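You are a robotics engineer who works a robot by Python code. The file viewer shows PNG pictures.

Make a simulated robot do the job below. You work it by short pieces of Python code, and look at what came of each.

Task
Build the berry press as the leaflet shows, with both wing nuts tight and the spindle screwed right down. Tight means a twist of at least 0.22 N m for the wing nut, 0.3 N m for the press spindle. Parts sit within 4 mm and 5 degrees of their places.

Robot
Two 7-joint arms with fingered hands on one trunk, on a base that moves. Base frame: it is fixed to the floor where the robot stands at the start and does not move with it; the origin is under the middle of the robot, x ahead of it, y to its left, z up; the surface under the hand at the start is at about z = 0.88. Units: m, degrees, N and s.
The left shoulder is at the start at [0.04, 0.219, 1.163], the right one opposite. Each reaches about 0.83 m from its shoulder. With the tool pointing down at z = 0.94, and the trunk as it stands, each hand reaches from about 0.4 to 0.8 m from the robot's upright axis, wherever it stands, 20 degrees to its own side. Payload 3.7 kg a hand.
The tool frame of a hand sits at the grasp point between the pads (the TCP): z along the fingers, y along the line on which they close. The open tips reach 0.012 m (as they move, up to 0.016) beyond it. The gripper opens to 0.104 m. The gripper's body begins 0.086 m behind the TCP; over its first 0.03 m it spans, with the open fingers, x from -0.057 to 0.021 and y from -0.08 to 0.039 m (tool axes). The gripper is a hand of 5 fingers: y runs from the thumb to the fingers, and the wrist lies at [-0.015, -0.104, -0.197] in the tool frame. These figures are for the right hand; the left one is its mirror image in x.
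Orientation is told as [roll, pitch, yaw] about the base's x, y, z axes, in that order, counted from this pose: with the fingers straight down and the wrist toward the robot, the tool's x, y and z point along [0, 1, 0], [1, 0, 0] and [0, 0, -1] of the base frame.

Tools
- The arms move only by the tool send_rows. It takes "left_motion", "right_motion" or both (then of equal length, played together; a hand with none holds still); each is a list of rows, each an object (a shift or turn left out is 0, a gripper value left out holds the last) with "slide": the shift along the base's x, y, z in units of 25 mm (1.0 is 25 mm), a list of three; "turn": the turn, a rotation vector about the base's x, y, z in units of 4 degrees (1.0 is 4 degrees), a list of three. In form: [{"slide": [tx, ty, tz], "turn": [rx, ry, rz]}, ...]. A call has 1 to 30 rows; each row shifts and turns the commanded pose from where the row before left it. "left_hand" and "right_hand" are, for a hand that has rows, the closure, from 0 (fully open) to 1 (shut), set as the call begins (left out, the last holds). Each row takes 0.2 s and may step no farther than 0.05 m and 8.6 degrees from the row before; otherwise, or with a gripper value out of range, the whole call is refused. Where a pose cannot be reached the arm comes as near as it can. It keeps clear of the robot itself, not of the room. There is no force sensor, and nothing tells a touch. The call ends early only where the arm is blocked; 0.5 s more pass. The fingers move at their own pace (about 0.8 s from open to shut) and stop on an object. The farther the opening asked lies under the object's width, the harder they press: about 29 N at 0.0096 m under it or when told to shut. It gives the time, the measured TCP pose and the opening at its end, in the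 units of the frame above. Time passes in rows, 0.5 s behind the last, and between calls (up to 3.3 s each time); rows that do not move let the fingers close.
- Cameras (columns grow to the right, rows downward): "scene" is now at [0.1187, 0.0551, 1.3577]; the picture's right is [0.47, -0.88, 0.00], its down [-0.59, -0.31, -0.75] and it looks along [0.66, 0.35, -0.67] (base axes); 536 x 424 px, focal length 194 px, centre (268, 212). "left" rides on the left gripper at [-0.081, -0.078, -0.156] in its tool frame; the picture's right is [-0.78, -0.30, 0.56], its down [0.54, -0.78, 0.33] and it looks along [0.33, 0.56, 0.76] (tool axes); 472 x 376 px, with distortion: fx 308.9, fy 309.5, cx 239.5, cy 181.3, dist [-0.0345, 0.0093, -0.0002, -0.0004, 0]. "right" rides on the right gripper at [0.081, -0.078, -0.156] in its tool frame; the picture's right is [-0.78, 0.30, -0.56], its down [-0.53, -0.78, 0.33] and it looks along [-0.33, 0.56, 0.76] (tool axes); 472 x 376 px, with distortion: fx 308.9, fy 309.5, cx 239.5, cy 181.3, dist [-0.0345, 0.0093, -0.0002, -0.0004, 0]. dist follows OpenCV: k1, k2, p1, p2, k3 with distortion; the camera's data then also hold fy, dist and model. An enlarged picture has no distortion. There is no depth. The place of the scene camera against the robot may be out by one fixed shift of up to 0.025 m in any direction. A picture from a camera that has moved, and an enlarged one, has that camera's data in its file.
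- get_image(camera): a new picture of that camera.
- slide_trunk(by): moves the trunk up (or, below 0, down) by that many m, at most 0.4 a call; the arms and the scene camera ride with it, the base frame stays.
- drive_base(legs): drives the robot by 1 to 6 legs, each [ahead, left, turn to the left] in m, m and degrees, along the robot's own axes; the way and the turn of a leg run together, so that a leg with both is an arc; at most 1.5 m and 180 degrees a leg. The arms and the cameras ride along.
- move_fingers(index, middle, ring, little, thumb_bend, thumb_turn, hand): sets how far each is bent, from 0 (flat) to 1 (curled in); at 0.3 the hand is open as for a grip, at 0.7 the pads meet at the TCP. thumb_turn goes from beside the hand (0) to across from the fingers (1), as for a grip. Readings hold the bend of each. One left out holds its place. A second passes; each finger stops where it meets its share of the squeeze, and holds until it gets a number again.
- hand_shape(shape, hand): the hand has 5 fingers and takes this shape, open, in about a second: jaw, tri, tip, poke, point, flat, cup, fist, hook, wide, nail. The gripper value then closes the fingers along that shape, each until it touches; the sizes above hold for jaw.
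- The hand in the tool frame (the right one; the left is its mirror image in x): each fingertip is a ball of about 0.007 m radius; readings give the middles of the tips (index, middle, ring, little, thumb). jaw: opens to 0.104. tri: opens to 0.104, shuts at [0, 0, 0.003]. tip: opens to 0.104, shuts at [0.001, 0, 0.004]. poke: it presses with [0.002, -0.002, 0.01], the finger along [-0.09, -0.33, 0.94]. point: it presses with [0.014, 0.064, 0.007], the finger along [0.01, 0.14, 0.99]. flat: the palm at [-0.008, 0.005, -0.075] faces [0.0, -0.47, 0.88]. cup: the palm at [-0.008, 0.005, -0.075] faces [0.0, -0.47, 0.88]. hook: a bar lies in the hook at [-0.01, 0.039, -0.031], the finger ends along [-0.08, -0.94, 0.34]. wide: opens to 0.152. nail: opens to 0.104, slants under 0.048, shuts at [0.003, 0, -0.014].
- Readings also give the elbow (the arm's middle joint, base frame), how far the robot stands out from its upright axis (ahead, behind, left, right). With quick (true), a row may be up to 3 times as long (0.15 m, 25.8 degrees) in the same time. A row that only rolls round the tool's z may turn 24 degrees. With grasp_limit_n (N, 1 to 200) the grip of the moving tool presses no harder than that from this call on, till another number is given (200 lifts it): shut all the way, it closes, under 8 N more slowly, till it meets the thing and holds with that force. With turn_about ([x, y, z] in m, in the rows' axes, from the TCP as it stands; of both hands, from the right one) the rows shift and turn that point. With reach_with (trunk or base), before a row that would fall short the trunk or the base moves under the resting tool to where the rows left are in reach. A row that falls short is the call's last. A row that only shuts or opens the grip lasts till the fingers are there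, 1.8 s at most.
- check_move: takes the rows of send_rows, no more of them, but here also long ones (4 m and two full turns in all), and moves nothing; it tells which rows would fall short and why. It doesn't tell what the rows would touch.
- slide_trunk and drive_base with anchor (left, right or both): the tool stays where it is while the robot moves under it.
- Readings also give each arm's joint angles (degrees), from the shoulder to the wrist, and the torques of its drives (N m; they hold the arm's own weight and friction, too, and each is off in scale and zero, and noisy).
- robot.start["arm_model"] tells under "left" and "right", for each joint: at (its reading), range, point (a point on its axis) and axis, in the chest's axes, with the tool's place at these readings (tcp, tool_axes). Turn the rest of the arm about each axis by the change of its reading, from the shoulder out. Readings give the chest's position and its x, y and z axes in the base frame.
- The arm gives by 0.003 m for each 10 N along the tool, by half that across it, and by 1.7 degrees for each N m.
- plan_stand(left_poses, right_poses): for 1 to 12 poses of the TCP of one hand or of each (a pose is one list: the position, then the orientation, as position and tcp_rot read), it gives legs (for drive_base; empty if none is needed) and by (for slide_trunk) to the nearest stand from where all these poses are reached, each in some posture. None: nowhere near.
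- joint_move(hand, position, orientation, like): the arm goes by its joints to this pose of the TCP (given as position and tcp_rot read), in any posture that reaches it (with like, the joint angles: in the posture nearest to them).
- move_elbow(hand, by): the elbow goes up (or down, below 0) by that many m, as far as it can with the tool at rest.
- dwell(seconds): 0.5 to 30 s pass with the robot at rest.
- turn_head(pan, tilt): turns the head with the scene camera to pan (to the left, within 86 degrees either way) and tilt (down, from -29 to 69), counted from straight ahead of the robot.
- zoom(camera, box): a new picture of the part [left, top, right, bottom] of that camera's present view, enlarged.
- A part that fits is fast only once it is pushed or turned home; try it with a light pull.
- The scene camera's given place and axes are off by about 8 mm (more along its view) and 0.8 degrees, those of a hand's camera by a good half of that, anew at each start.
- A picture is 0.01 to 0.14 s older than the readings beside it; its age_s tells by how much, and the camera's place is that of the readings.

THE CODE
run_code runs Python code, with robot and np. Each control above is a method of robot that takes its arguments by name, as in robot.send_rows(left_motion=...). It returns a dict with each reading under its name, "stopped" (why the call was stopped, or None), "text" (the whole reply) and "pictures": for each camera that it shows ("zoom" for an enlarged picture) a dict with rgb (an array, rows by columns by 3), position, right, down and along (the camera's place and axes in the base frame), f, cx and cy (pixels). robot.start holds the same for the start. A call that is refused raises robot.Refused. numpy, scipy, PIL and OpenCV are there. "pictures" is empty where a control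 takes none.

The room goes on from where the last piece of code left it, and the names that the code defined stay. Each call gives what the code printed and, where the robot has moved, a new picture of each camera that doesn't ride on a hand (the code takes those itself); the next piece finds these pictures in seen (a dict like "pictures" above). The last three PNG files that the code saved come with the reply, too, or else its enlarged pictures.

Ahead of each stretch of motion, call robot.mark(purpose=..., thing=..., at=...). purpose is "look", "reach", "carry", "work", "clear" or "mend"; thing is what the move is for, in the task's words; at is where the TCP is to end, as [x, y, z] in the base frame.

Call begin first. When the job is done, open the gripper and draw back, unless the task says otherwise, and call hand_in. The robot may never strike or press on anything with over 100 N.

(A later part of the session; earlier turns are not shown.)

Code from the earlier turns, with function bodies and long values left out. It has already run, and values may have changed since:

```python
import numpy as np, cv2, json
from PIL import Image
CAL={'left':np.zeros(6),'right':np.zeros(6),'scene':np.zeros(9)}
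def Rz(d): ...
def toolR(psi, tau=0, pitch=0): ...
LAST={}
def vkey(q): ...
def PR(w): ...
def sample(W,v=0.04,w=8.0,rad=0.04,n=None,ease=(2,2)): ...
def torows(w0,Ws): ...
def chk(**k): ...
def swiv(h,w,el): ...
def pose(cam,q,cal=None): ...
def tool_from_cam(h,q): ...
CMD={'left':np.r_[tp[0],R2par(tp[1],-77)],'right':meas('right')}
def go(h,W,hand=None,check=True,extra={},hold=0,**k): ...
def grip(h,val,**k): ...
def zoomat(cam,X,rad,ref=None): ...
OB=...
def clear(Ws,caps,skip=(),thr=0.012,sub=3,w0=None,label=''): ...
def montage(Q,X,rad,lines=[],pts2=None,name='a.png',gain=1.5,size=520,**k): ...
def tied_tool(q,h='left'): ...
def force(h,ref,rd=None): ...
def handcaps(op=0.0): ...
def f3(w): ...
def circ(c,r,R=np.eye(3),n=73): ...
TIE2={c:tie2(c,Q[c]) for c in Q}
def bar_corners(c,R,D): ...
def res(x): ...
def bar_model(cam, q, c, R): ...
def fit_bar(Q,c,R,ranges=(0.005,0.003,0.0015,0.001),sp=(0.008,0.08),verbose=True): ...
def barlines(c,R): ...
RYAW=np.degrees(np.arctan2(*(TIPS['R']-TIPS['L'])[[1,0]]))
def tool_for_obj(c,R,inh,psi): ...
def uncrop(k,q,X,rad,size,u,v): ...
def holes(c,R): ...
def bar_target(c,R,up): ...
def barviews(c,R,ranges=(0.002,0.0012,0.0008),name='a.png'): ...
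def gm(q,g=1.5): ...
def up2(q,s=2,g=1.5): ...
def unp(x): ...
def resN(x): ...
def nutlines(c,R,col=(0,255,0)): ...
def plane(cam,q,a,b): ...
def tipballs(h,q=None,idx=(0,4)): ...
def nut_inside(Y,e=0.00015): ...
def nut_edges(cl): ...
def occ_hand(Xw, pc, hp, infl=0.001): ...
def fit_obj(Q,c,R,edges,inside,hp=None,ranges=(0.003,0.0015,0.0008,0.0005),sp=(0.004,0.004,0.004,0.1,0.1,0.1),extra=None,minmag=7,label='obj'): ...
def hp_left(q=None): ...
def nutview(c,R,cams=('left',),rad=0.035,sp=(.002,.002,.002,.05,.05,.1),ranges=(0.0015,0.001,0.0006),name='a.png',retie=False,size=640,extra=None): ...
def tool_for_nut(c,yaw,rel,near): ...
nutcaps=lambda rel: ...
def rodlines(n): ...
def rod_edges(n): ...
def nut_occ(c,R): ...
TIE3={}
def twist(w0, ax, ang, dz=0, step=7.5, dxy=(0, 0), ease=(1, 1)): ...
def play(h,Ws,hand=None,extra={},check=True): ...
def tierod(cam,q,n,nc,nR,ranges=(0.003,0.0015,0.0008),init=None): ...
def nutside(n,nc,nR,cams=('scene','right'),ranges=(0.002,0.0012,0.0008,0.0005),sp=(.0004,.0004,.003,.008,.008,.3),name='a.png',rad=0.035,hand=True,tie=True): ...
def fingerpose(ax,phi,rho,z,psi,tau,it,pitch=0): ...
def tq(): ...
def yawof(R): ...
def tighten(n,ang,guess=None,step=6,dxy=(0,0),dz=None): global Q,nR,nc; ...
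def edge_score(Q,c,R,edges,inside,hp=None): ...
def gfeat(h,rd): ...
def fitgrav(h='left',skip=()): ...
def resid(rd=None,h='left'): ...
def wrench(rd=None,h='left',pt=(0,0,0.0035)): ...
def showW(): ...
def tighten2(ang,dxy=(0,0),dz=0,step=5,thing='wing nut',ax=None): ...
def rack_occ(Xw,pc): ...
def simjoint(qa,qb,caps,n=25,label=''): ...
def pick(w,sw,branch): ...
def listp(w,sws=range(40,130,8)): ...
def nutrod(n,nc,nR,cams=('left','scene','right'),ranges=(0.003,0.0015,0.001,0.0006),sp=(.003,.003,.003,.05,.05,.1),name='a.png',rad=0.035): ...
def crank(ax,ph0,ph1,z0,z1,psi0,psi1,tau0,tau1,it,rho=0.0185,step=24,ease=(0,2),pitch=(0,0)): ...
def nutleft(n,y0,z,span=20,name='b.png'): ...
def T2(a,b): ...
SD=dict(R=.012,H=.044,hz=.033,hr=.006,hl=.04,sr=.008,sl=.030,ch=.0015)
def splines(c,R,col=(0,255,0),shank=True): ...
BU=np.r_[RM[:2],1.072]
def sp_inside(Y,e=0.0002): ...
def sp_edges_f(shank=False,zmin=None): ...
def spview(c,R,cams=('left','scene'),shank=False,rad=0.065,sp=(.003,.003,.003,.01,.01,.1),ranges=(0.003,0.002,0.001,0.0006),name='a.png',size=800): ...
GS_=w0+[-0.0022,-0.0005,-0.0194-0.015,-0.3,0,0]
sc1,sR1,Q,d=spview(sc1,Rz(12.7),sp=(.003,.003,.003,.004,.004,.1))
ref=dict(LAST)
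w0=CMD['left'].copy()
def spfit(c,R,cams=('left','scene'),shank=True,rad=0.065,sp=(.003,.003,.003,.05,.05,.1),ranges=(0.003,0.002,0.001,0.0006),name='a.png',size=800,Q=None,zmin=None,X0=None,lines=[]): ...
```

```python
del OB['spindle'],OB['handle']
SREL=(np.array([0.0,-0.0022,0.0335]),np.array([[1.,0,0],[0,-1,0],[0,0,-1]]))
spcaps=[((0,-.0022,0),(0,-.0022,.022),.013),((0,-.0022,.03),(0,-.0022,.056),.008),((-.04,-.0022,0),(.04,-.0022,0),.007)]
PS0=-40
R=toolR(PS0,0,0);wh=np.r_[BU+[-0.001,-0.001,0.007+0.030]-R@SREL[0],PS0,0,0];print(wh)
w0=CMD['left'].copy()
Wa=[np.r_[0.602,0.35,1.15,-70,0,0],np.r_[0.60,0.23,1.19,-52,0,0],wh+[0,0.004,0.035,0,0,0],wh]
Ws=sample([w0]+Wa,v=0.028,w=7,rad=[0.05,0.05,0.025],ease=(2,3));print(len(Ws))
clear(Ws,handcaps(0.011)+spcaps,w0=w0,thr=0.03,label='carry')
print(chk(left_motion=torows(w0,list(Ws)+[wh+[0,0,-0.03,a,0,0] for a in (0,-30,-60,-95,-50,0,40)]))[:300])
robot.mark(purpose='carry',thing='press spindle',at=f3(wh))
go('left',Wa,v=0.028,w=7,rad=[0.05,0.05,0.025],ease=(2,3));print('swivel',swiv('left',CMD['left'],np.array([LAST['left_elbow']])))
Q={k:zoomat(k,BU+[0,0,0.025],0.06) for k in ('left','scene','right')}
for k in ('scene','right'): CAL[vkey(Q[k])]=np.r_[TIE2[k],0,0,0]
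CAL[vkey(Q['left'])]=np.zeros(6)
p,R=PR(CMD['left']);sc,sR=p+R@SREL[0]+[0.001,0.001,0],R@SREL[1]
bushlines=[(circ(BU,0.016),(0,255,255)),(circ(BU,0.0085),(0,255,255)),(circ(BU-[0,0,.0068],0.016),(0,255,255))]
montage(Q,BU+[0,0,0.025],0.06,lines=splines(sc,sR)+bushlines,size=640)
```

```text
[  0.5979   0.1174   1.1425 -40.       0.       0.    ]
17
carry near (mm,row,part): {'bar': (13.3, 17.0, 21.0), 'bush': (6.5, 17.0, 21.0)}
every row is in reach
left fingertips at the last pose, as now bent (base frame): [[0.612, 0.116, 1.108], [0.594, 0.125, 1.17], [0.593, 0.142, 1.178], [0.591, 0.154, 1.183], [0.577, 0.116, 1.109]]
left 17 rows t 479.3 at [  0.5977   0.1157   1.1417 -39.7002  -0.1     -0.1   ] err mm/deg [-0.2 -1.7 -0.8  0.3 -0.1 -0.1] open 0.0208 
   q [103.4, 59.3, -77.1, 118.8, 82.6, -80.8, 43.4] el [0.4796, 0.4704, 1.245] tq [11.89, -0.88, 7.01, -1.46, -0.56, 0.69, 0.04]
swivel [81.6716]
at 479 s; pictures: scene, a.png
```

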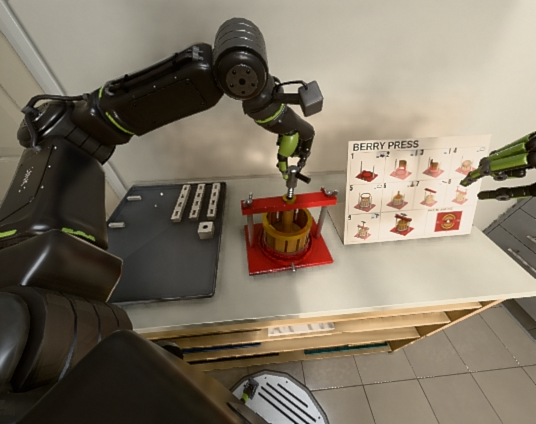

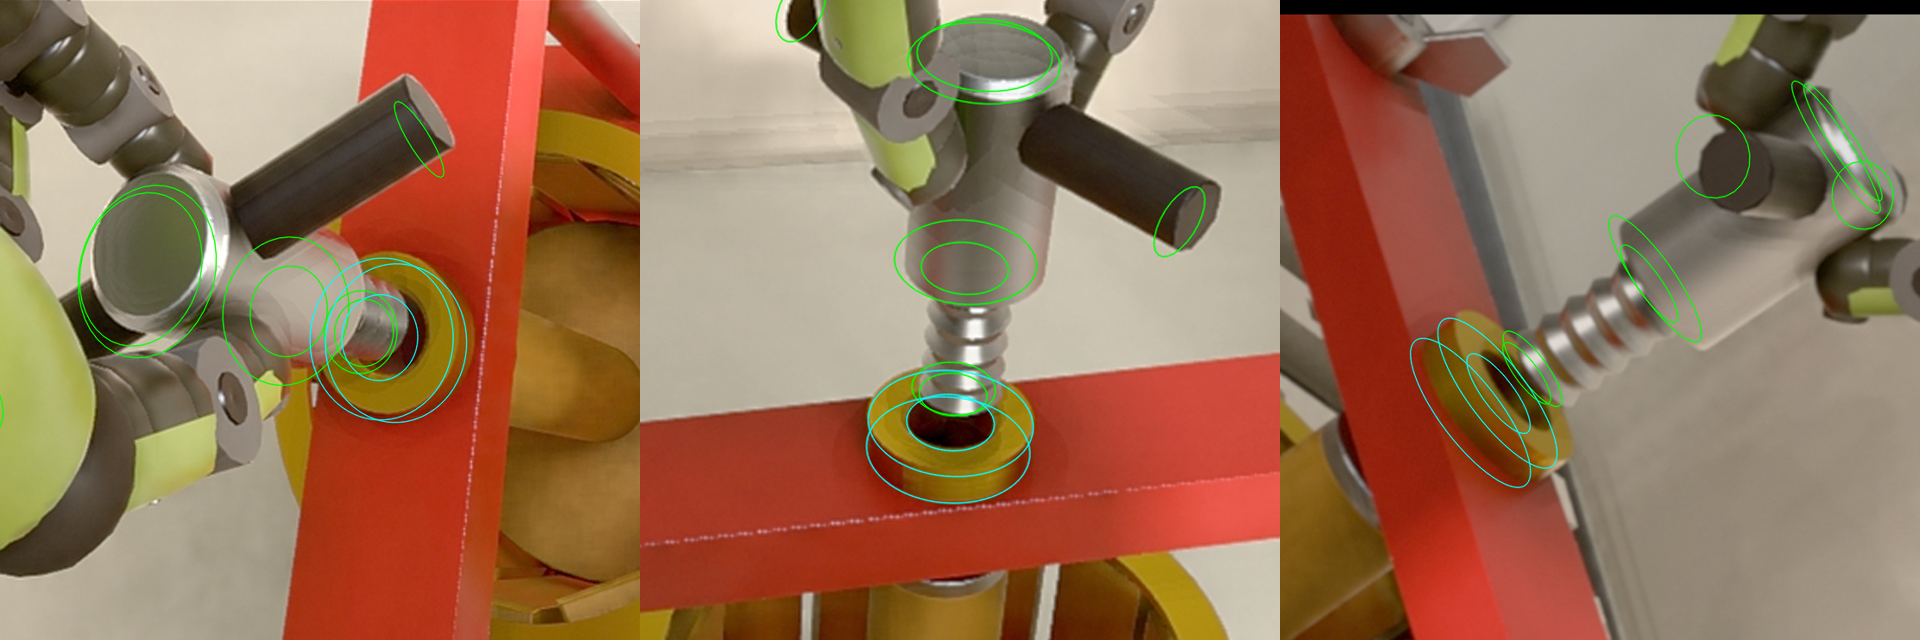

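```python
BU=np.r_[0.5968,0.1195,1.0732]
def bush_edges(cl):
    X=[];T=[];a0=np.arctan2(cl[1],cl[0])
    def arc(r,z,lo,hi,n):
        for a in a0+np.linspace(lo,hi,n): X.append([r*np.cos(a),r*np.sin(a),z]);T.append([-np.sin(a),np.cos(a),0])
    arc(.016,0,-np.pi,np.pi*0.96,48);arc(.016,-.008,-1.4,1.4,24)
    for b in (1,-1):
        for z in (-.008,-.0248):
            for x in np.arange(-.045,.046,.005): X.append([x,b*.0181,z]);T.append([1,0,0])
    return np.array(X),np.array(T)
def bush_inside(Y,e=0.0002):
    return ((np.abs(Y[...,1])<.0181-e)&(Y[...,2]<-.008-e)&(Y[...,2]>-.0248+e))|((np.hypot(Y[...,0],Y[...,1])<.016-e)&(Y[...,2]<-e)&(Y[...,2]>-.01))
def sp_occ(c,R):
    def f(Xw,pc):
        d=pc-Xw;d/=np.linalg.norm(d,axis=1)[:,None];Y=Xw[:,None]+d[:,None]*np.arange(0.0,0.13,0.001)[None,:,None]
        return sp_inside((Y-c)@R,e=-0.0015).any(1)
    return f
def tiebush(cam,q,sc,sR,ranges=(0.003,0.0015,0.0008)):
    d0=np.array(TIE3.get((cam,'B'),TIE2[cam])) if cam!='left' else CMD['left'][:3]+[0.0012,0.0002,0]-tool_from_cam('left',q)[0];CAL[vkey(q)]=np.r_[d0,0,0,0]
    import io,contextlib
    with contextlib.redirect_stdout(io.StringIO()):
        c,R,P2=fit_obj({cam:q},BU.copy(),Rz(RYAW),bush_edges,bush_inside,hp_left(q if cam=='left' else None),ranges=ranges,sp=(.002,.002,.002,.002,.002,.002),extra=sp_occ(sc,sR))
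    dd=BU-c;v=BU-pose(cam,q)[0];v/=np.linalg.norm(v);dd-=v*(dd@v)
    d=d0+dd;CAL[vkey(q)]=np.r_[d,0,0,0]
    if cam!='left': TIE3[(cam,'B')]=d
    print('  tie',cam,np.round(d*1e3,1),len(P2[cam]),end=';');return P2[cam]
bushlines=[(circ(BU,0.016),(0,255,255)),(circ(BU,0.0085),(0,255,255)),(circ(BU-[0,0,.008],0.016),(0,255,255))]
def spbush(sc,sR,cams=('left','scene','right'),shank=False,ranges=(0.003,0.002,0.001,0.0006),sp=(.003,.003,.003,.05,.05,.2),name='a.png'):
    X0=BU+[0,0,0.025];Q={k:zoomat(k,X0,0.06) for k in cams};PT={k:tiebush(k,Q[k],sc,sR) for k in cams};print()
    c,R,P2=fit_obj(Q,sc,sR,sp_edges_f(shank),sp_inside,hp_left(Q.get('left')),ranges=ranges,sp=sp,label='spindle')
    print('  head bottom - bush',np.round((c-BU)*1e3,2),'shank end - bush',np.round((c-R[:,2]*SD['sl']-BU)*1e3,1))
    montage(Q,X0,0.06,lines=splines(c,R)+bushlines,pts2={k:PT[k]+P2.get(k,[]) for k in cams},size=640,name=name);return c,R,Q
sc,sR,Q=spbush(sc+[0.001,-0.0015,0],sR)
Image.fromarray(np.hstack([up2(zoomat('right',BU+[0,0,.015],0.025),2,1.5),cv2.resize(gm(zoomat('scene',BU+[0,0,.015],0.025),1.2),(951,752),interpolation=cv2.INTER_CUBIC)])).save('b.png')
```

```text
tie left [0.8 1.4 0.1] 82;  tie scene [-0.4 -1.2  0.3] 75;  tie right [ 3.7 -3.4 -0.4] 83;
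  spindle [0.5977 0.1179 1.1094] yaw 51.1 axis tilt [ 0.  -1.1] {'left': (35, 73), 'scene': (63, 75), 'right': (50, 96)}
  head bottom - bush [ 0.93 -1.63 36.2 ] shank end - bush [ 0.9 -1.   6.2]
at 479 s; pictures: a.png, b.png
```

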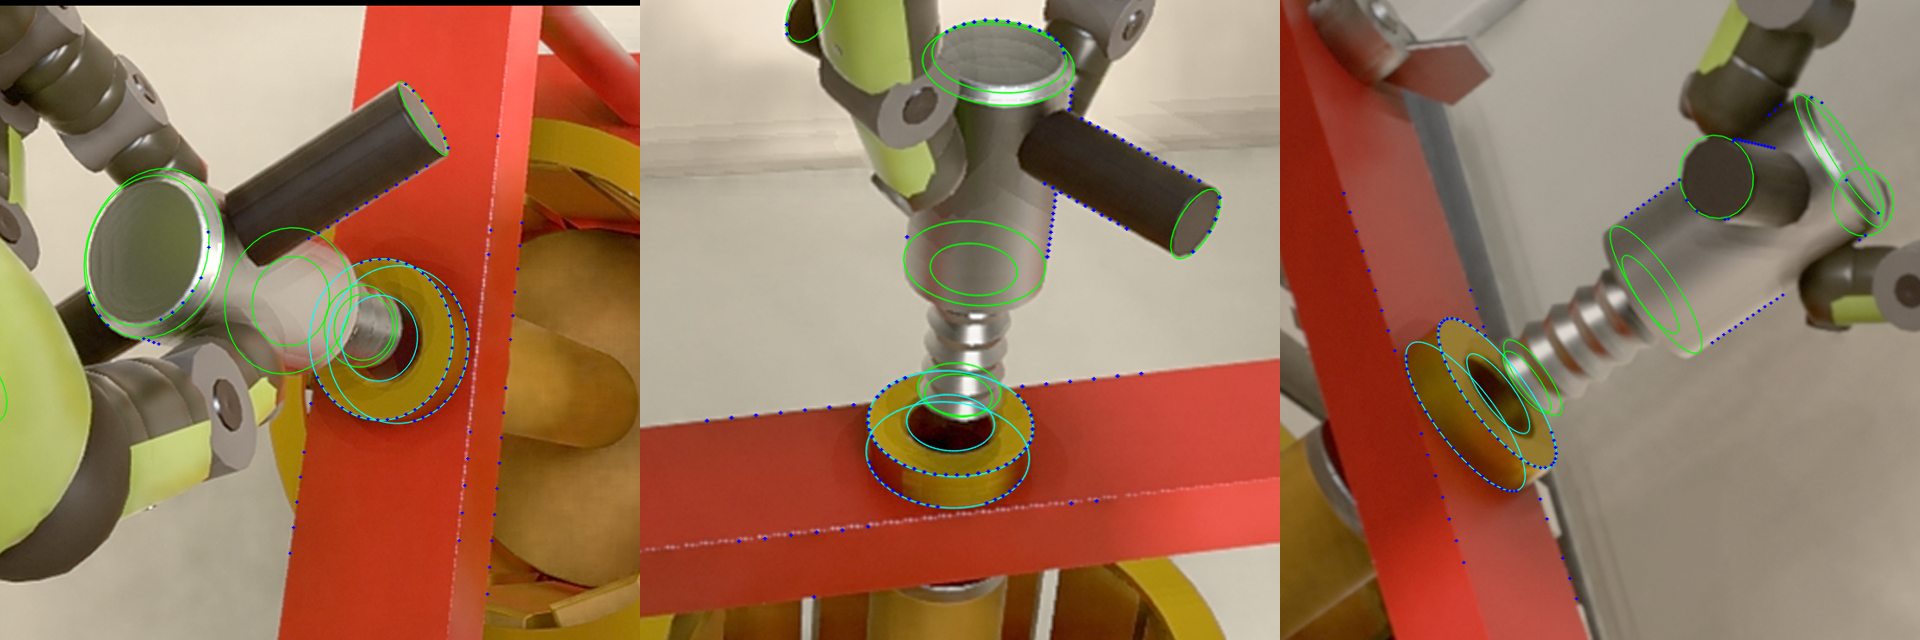

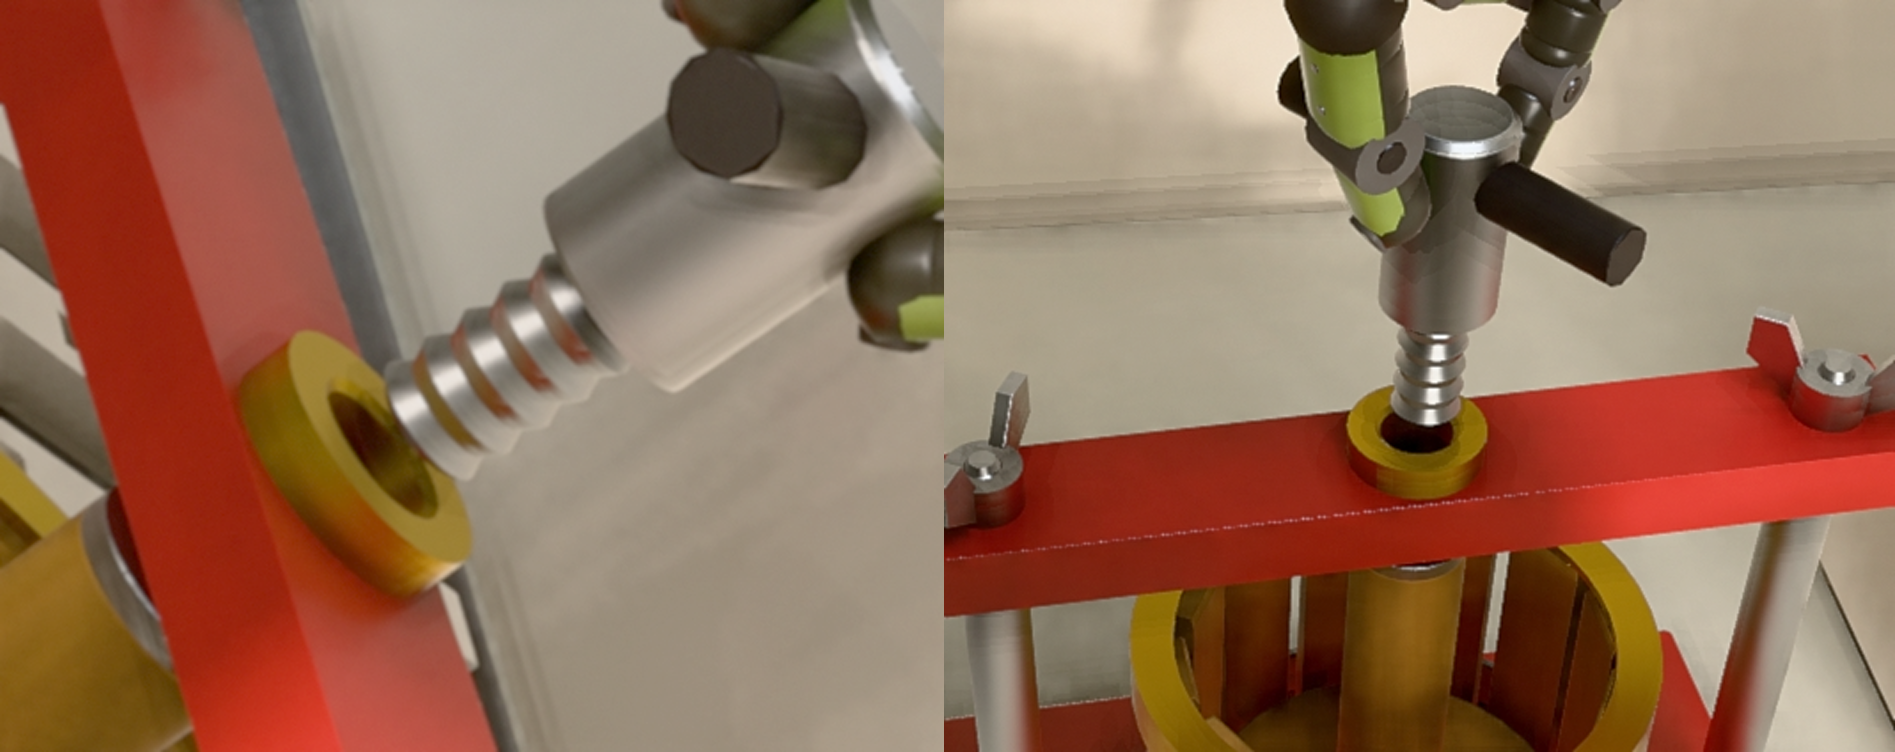

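```python
ref=dict(LAST);w0=CMD['left'].copy();w1=w0+[-0.0009,0.0013,-0.003,0,0,0];w2=w1+[0,0,-0.007,0,0,0]
robot.mark(purpose='carry',thing='press spindle',at=f3(w2))
go('left',[w1,w2],v=0.0022,rad=0.001,ease=(0,0));print('F',np.round(force('left',ref),1),LAST['left_fingertips'])
sc,sR,Q=spbush(sc+[-0.0009,0.0013,-0.0095],sR)
```

```text
left 5 rows t 480.6 at [  0.5971   0.1182   1.1321 -39.7002  -0.1     -0.1   ] err mm/deg [ 0.1 -0.5 -0.4  0.3 -0.1 -0.1] open 0.0208 
   q [102.1, 60.1, -77.4, 120.0, 81.5, -79.8, 43.7] el [0.4778, 0.4737, 1.2405] tq [11.67, -0.42, 6.73, -1.11, -0.64, 0.78, 0.0]
F [ 0.6 -0.5 -0.7] [[0.0002, 0.0154, 0.0039], [0.0077, -0.0029, -0.0585], [0.0248, -0.0043, -0.0661], [0.0366, -0.0069, -0.071], [-0.0009, -0.0197, 0.0034]]
  tie left [ 1.2 -0.2  0.3] 75;  tie scene [-0.4 -1.2  0.3] 76;  tie right [ 3.7 -3.4 -0.4] 83;
  spindle [0.5971 0.1199 1.0996] yaw 51.6 axis tilt [-0.1 -0.9] {'left': (38, 79), 'scene': (57, 74), 'right': (56, 102)}
  head bottom - bush [ 0.29  0.4  26.44] shank end - bush [ 0.4  0.9 -3.6]
at 481 s; pictures: scene, a.png
```

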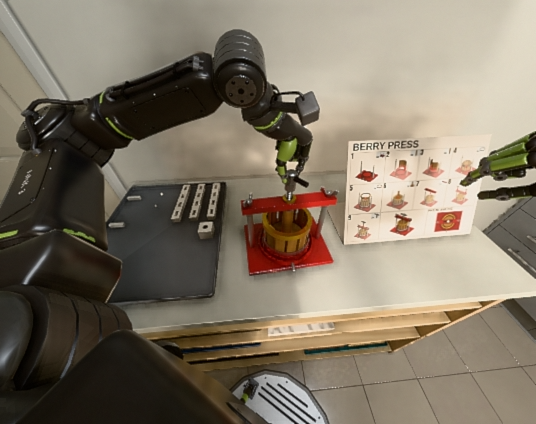

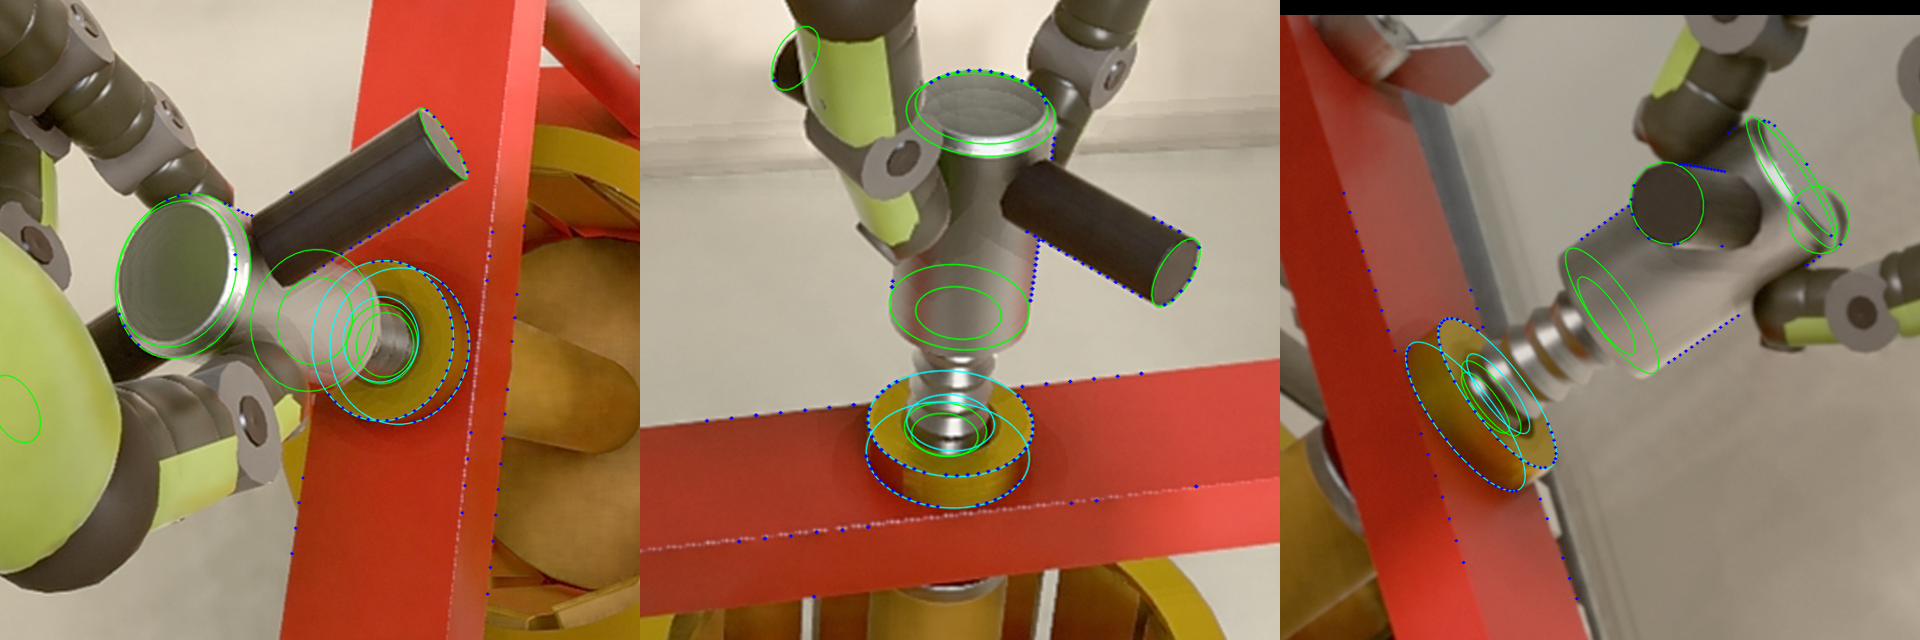

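```python
robot.mark(purpose='work',thing='press spindle',at=f3(CMD['left']+[0,0,-0.008,0,0,0]))
for i in range(3):
    z0=sc[2];go('left',[CMD['left']+[0,-0.0002*(i==0),-0.004,0,0,0]],v=0.002,ease=(0,0));F=force('left',ref);print('F',np.round(F,1),LAST['left_fingertips'][0],LAST['left_fingertips'][4])
    sc,sR,Q=spbush(sc+[0,0,-0.0025],sR)
    if z0-sc[2]<0.003 or F[2]<-3: break
```

```text
left 3 rows t 481.4 at [  0.5984   0.1191   1.131  -39.6998  -0.1      0.1   ] err mm/deg [ 1.4  0.6  2.5  0.3 -0.1  0.1] open 0.0205 
   q [101.8, 60.2, -77.5, 120.1, 81.1, -79.5, 43.8] el [0.4812, 0.474, 1.2428] tq [10.3, -1.05, 5.97, -1.07, -0.62, 0.73, 0.05]
F [ 1.4 -1.6 -3.7] [-0.0007, 0.0146, 0.0043] [-0.0009, -0.0197, 0.0034]
  tie left [ 1.8 -0.2 -1. ] 76;  tie scene [-0.3 -1.2  0.4] 77;  tie right [ 4.  -3.   0.9] 78;
  spindle [0.5973 0.1197 1.0978] yaw 51.2 axis tilt [-0.5 -0.2] {'left': (35, 59), 'scene': (59, 76), 'right': (65, 100)}
  head bottom - bush [ 0.5   0.22 24.58] shank end - bush [ 0.7  0.4 -5.4]
at 481 s; pictures: scene, a.png
```

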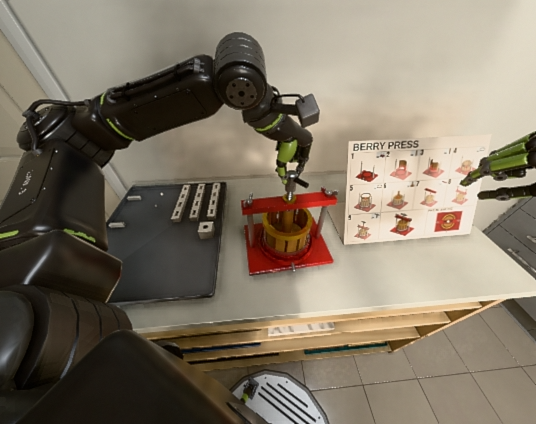

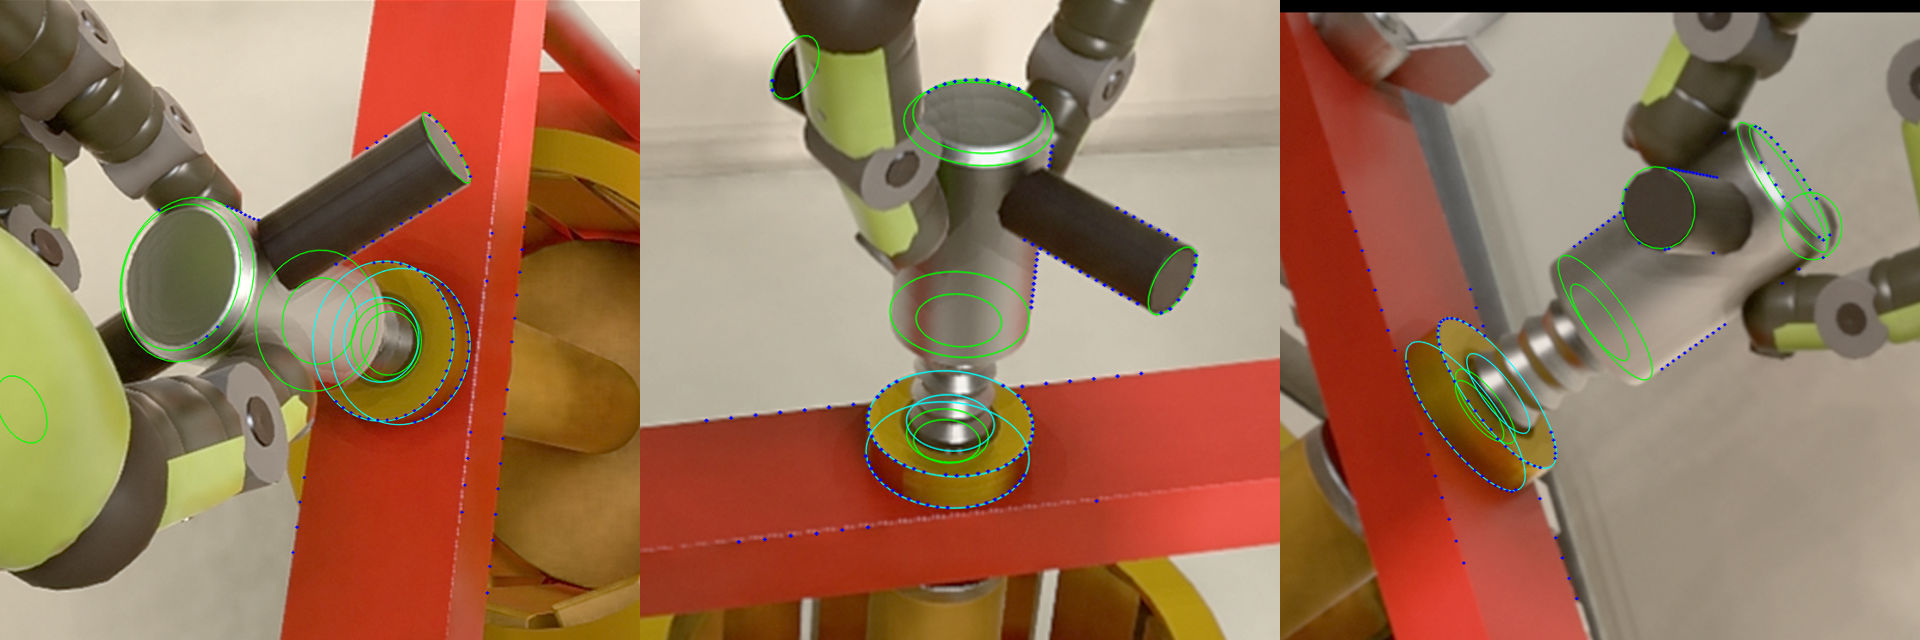

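```python
p,R=PR(CMD['left']);AX=p+R@SREL[0];print(AX)
SY0=yawof(sR);SZ0=sc[2]
Ws=twist(CMD['left'],AX,-95,dz=-0.0018,dxy=(-0.0002,0.0003))
robot.mark(purpose='work',thing='press spindle',at=f3(Ws[-1]))
play('left',Ws);showW()
sc,sR,Q=spbush(np.r_[sc[:2],sc[2]-0.0015],Rz(SY0-92),sp=(.001,.001,.003,.01,.01,.3),ranges=(0.004,0.003,0.002,0.001,0.0006))
```

```text
[0.5953 0.12   1.095 ]
left 14 rows t 484.6 at [   0.5942    0.1189    1.1283 -134.9005    0.1       0.3   ] err [0.7 0.2 1.6 0.1 0.1 0.3] open 0.0208 
   q [93.0, 46.4, -70.0, 83.3, 126.0, -99.5, -65.6] tq [14.05, -0.89, 5.93, 0.39, 1.02, 0.28, 0.02] 
   tips [-0.0007, 0.0146, 0.0043] [-0.0013, -0.0209, 0.0024] chest [0.1074, 0.1018, 1.1967]
resid [ 0.68 -0.73  0.03  0.15  0.26 -0.07 -0.02] F [-0.8 -0.2  0.7] Mz -0.08 +- 0.06
  tie left [ 1.7  0.5 -1.7] 69;  tie scene [-0.4 -1.2  0.3] 79;  tie right [ 4.  -3.5 -0.3] 81;
  spindle [0.5971 0.1194 1.0961] yaw -33.1 axis tilt [0.2 0.4] {'left': (42, 73), 'scene': (37, 75), 'right': (56, 96)}
  head bottom - bush [ 0.26 -0.08 22.92] shank end - bush [ 0.2 -0.3 -7.1]
at 485 s; pictures: scene, a.png
```

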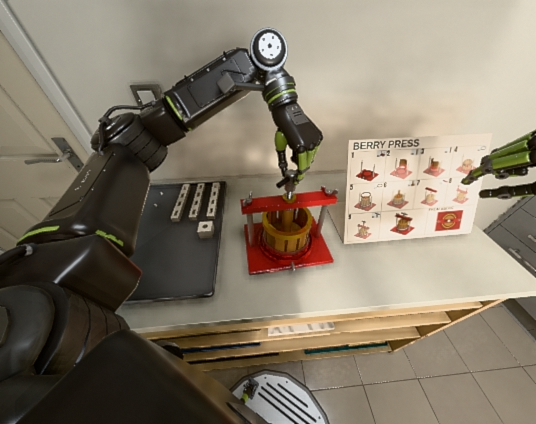

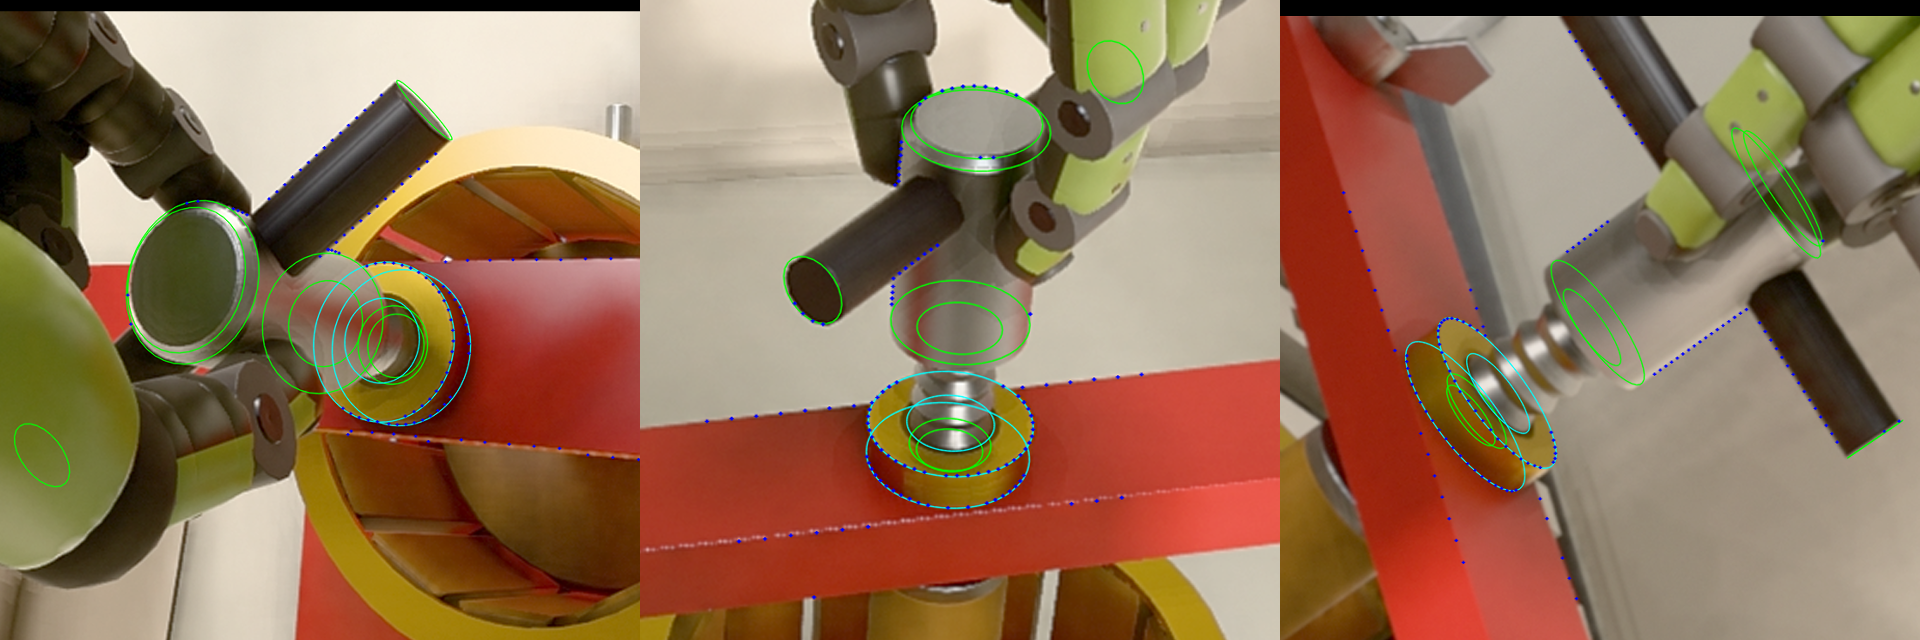

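```python
robot.mark(purpose='work',thing='press spindle',at=f3(CMD['left']))
grip('left',0.135)
sc_,sR_,Q=spbush(sc,sR,sp=(.001,.001,.003,.02,.02,.3),cams=('scene','right'),name='b.png')
IT=np.array(LAST['left_fingertips'][0]);IT[0]=-0.0003;print(IT,LAST['left_fingertips'][4])
AXS=np.array([0.5955,0.1198]);a0=yawof(sR_)-180;zf=sc_[2]+0.034-0.0035
assert np.abs(sR_[:2,2]).max()<0.04
pre=[fingerpose(AXS,-141,0.047,zf,-134,0,IT,-1),fingerpose(AXS,-154,0.038,zf,-132,0,IT,-2),fingerpose(AXS,-170,0.033,zf,-130,0,IT,-3),fingerpose(AXS,a0+25,0.032,zf,-128,0,IT,-3.5)]
Ws=np.vstack([pre,crank(AXS,a0+25,a0+25-600,zf,zf-0.010,-128,-65,0,0,IT,rho=0.032,step=25,ease=(0,2),pitch=(-3.5,-5))]);print(len(Ws))
clear(Ws,handcaps(0.045),w0=CMD['left'],thr=0.03,label='crank')
robot.mark(purpose='work',thing='press spindle',at=f3(Ws[-1]))
play('left',Ws);print('swivel',swiv('left',CMD['left'],np.array([LAST['left_elbow']])));showW()
zf-=0.010
sc,sR,Q=spbush(np.r_[sc[:2],sc_[2]-0.010],Rz(a0-600),sp=(.001,.001,.003,.01,.01,.3),ranges=(0.004,0.003,0.002,0.001,0.0006),cams=('scene','right'))
```

```text
t 486.1 open 0.091 tips [[0.0003, 0.0516, 0.0039], [0.0075, -0.0036, -0.0474], [0.0248, -0.0057, -0.0571], [0.0377, -0.0078, -0.0634], [0.0008, -0.0529, 0.0029]] err [-0.1 -0.7  1.3  0.1  0.2  0.3]
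  tie scene [-0.3 -1.2  0.4] 78;  tie right [ 4.  -3.5 -0.3] 82;
  spindle [0.5972 0.1197 1.0962] yaw -32.7 axis tilt [-0.2 -0.5] {'scene': (78, 118), 'right': (48, 93)}
  head bottom - bush [ 0.39  0.21 23.02] shank end - bush [ 0.5  0.5 -7. ]
[-0.0003  0.0516  0.0039] [0.0008, -0.0529, 0.0029]
30
crank near (mm,row,part): {}
left 30 rows t 492.6 at [  0.5866   0.1367   1.1272 -64.6     -0.      -4.9   ] err [ 0.3  0.1  2.1  0.4 -0.   0.1] open 0.0911 
   q [98.1, 62.4, -73.6, 113.4, 97.3, -78.3, 10.7] tq [9.78, -0.57, 5.25, -0.42, 0.49, 0.38, -0.05] 
   tips [-0.0003, 0.0606, 0.0019] [0.0008, -0.0529, 0.0029] chest [0.1069, 0.1022, 1.2013]
swivel [79.0865]
resid [ 0.09  0.34 -0.88  0.41  0.6  -0.31 -0.09] F [-2.3  0.9 -0.9] Mz -0.15 +- 0.06
  tie scene [-0.4 -1.3  0.3] 72;  tie right [ 4.1 -3.6 -0.4] 80;
  spindle [0.5972 0.1196 1.0859] yaw -86.8 axis tilt [-0.2  0.1] {'scene': (104, 128), 'right': (97, 115)}
  head bottom - bush [ 0.45  0.06 12.71] shank end - bush [  0.5   0.  -17.3]
at 493 s; pictures: scene, b.png, a.png
```

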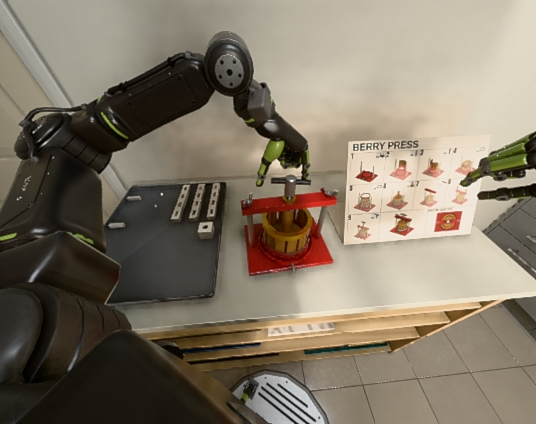

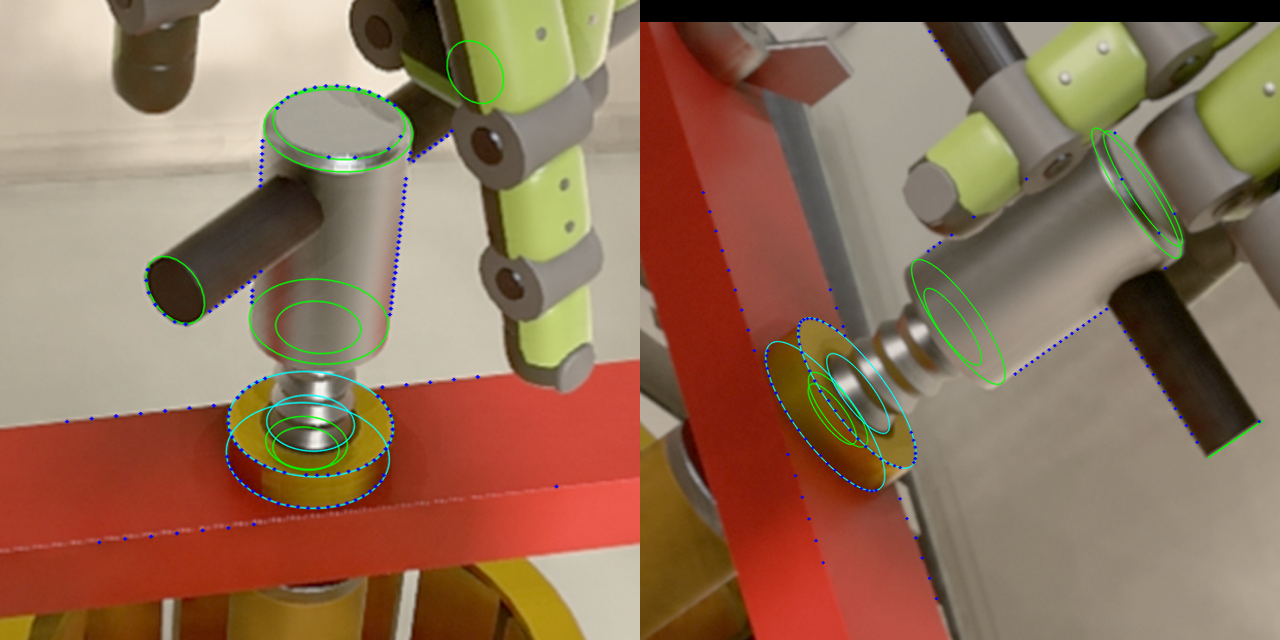

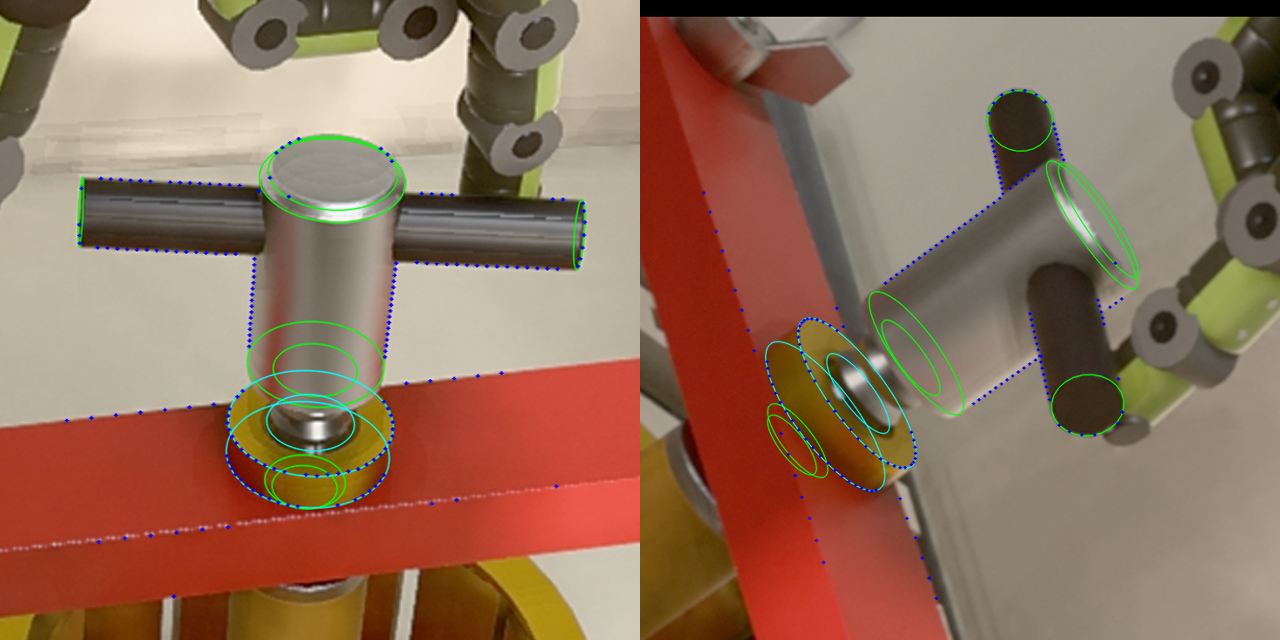

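```python
ph=a0+25-600;SZ=sc[2];SY=yawof(sR);TOT=678.0
zf=sc[2]+0.034-0.0045
Ws=crank(AXS,ph,ph-700,zf,zf-0.0117,-65,-42,0,0,IT,rho=0.0295,step=25.5,ease=(1,2),pitch=(-5,-5));print(len(Ws))
clear(Ws,handcaps(0.045),w0=CMD['left'],thr=0.03,label='crank')
robot.mark(purpose='work',thing='press spindle',at=f3(Ws[-1]))
play('left',Ws);print('swivel',swiv('left',CMD['left'],np.array([LAST['left_elbow']])));showW()
ph-=700;zf-=0.0117
sc,sR,Q=spbush(np.r_[sc[:2],sc[2]-0.0117],Rz(SY-700),sp=(.001,.001,.003,.01,.01,.3),ranges=(0.004,0.003,0.002,0.001,0.0006),cams=('scene','right'))
Image.fromarray(np.hstack([up2(zoomat('right',BU+[0,0,-.005],0.025),2,1.5),cv2.resize(gm(zoomat('scene',BU+[0,0,.0],0.025),1.2),(951,752),interpolation=cv2.INTER_CUBIC)])).save('b.png')
```

```text
29
crank near (mm,row,part): {'bush': (26.6, 26.3, 2.0), 'nutL': (18.8, 25.3, 12.0)}
left 29 rows t 499.3 at [  0.5782   0.133    1.114  -41.3913   0.0996  -5.    ] err [ 0.6  0.6  1.9  0.6  0.1 -0. ] open 0.0921 
   q [101.8, 61.5, -78.2, 121.6, 85.3, -81.7, 42.0] tq [10.78, -2.2, 5.86, -0.46, 0.2, 0.65, 0.0] 
   tips [0.0001, 0.0559, 0.0028] [0.0008, -0.0529, 0.0029] chest [0.1085, 0.1003, 1.1978]
swivel [82.9917]
resid [ 1.53 -0.94 -0.06  0.64  0.66  0.1  -0.04] F [-3.   0.   1.5] Mz -0.12 +- 0.06
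  tie scene [-0.4 -1.1  0.3] 69;  tie right [ 4.1 -3.6 -0.4] 66;
  spindle [0.5972 0.1195 1.0742] yaw -67.2 axis tilt [0.1 0.1] {'scene': (84, 128), 'right': (83, 137)}
  head bottom - bush [0.4  0.03 1.  ] shank end - bush [  0.4  -0.  -29. ]
at 500 s; pictures: scene, a.png, b.png
```

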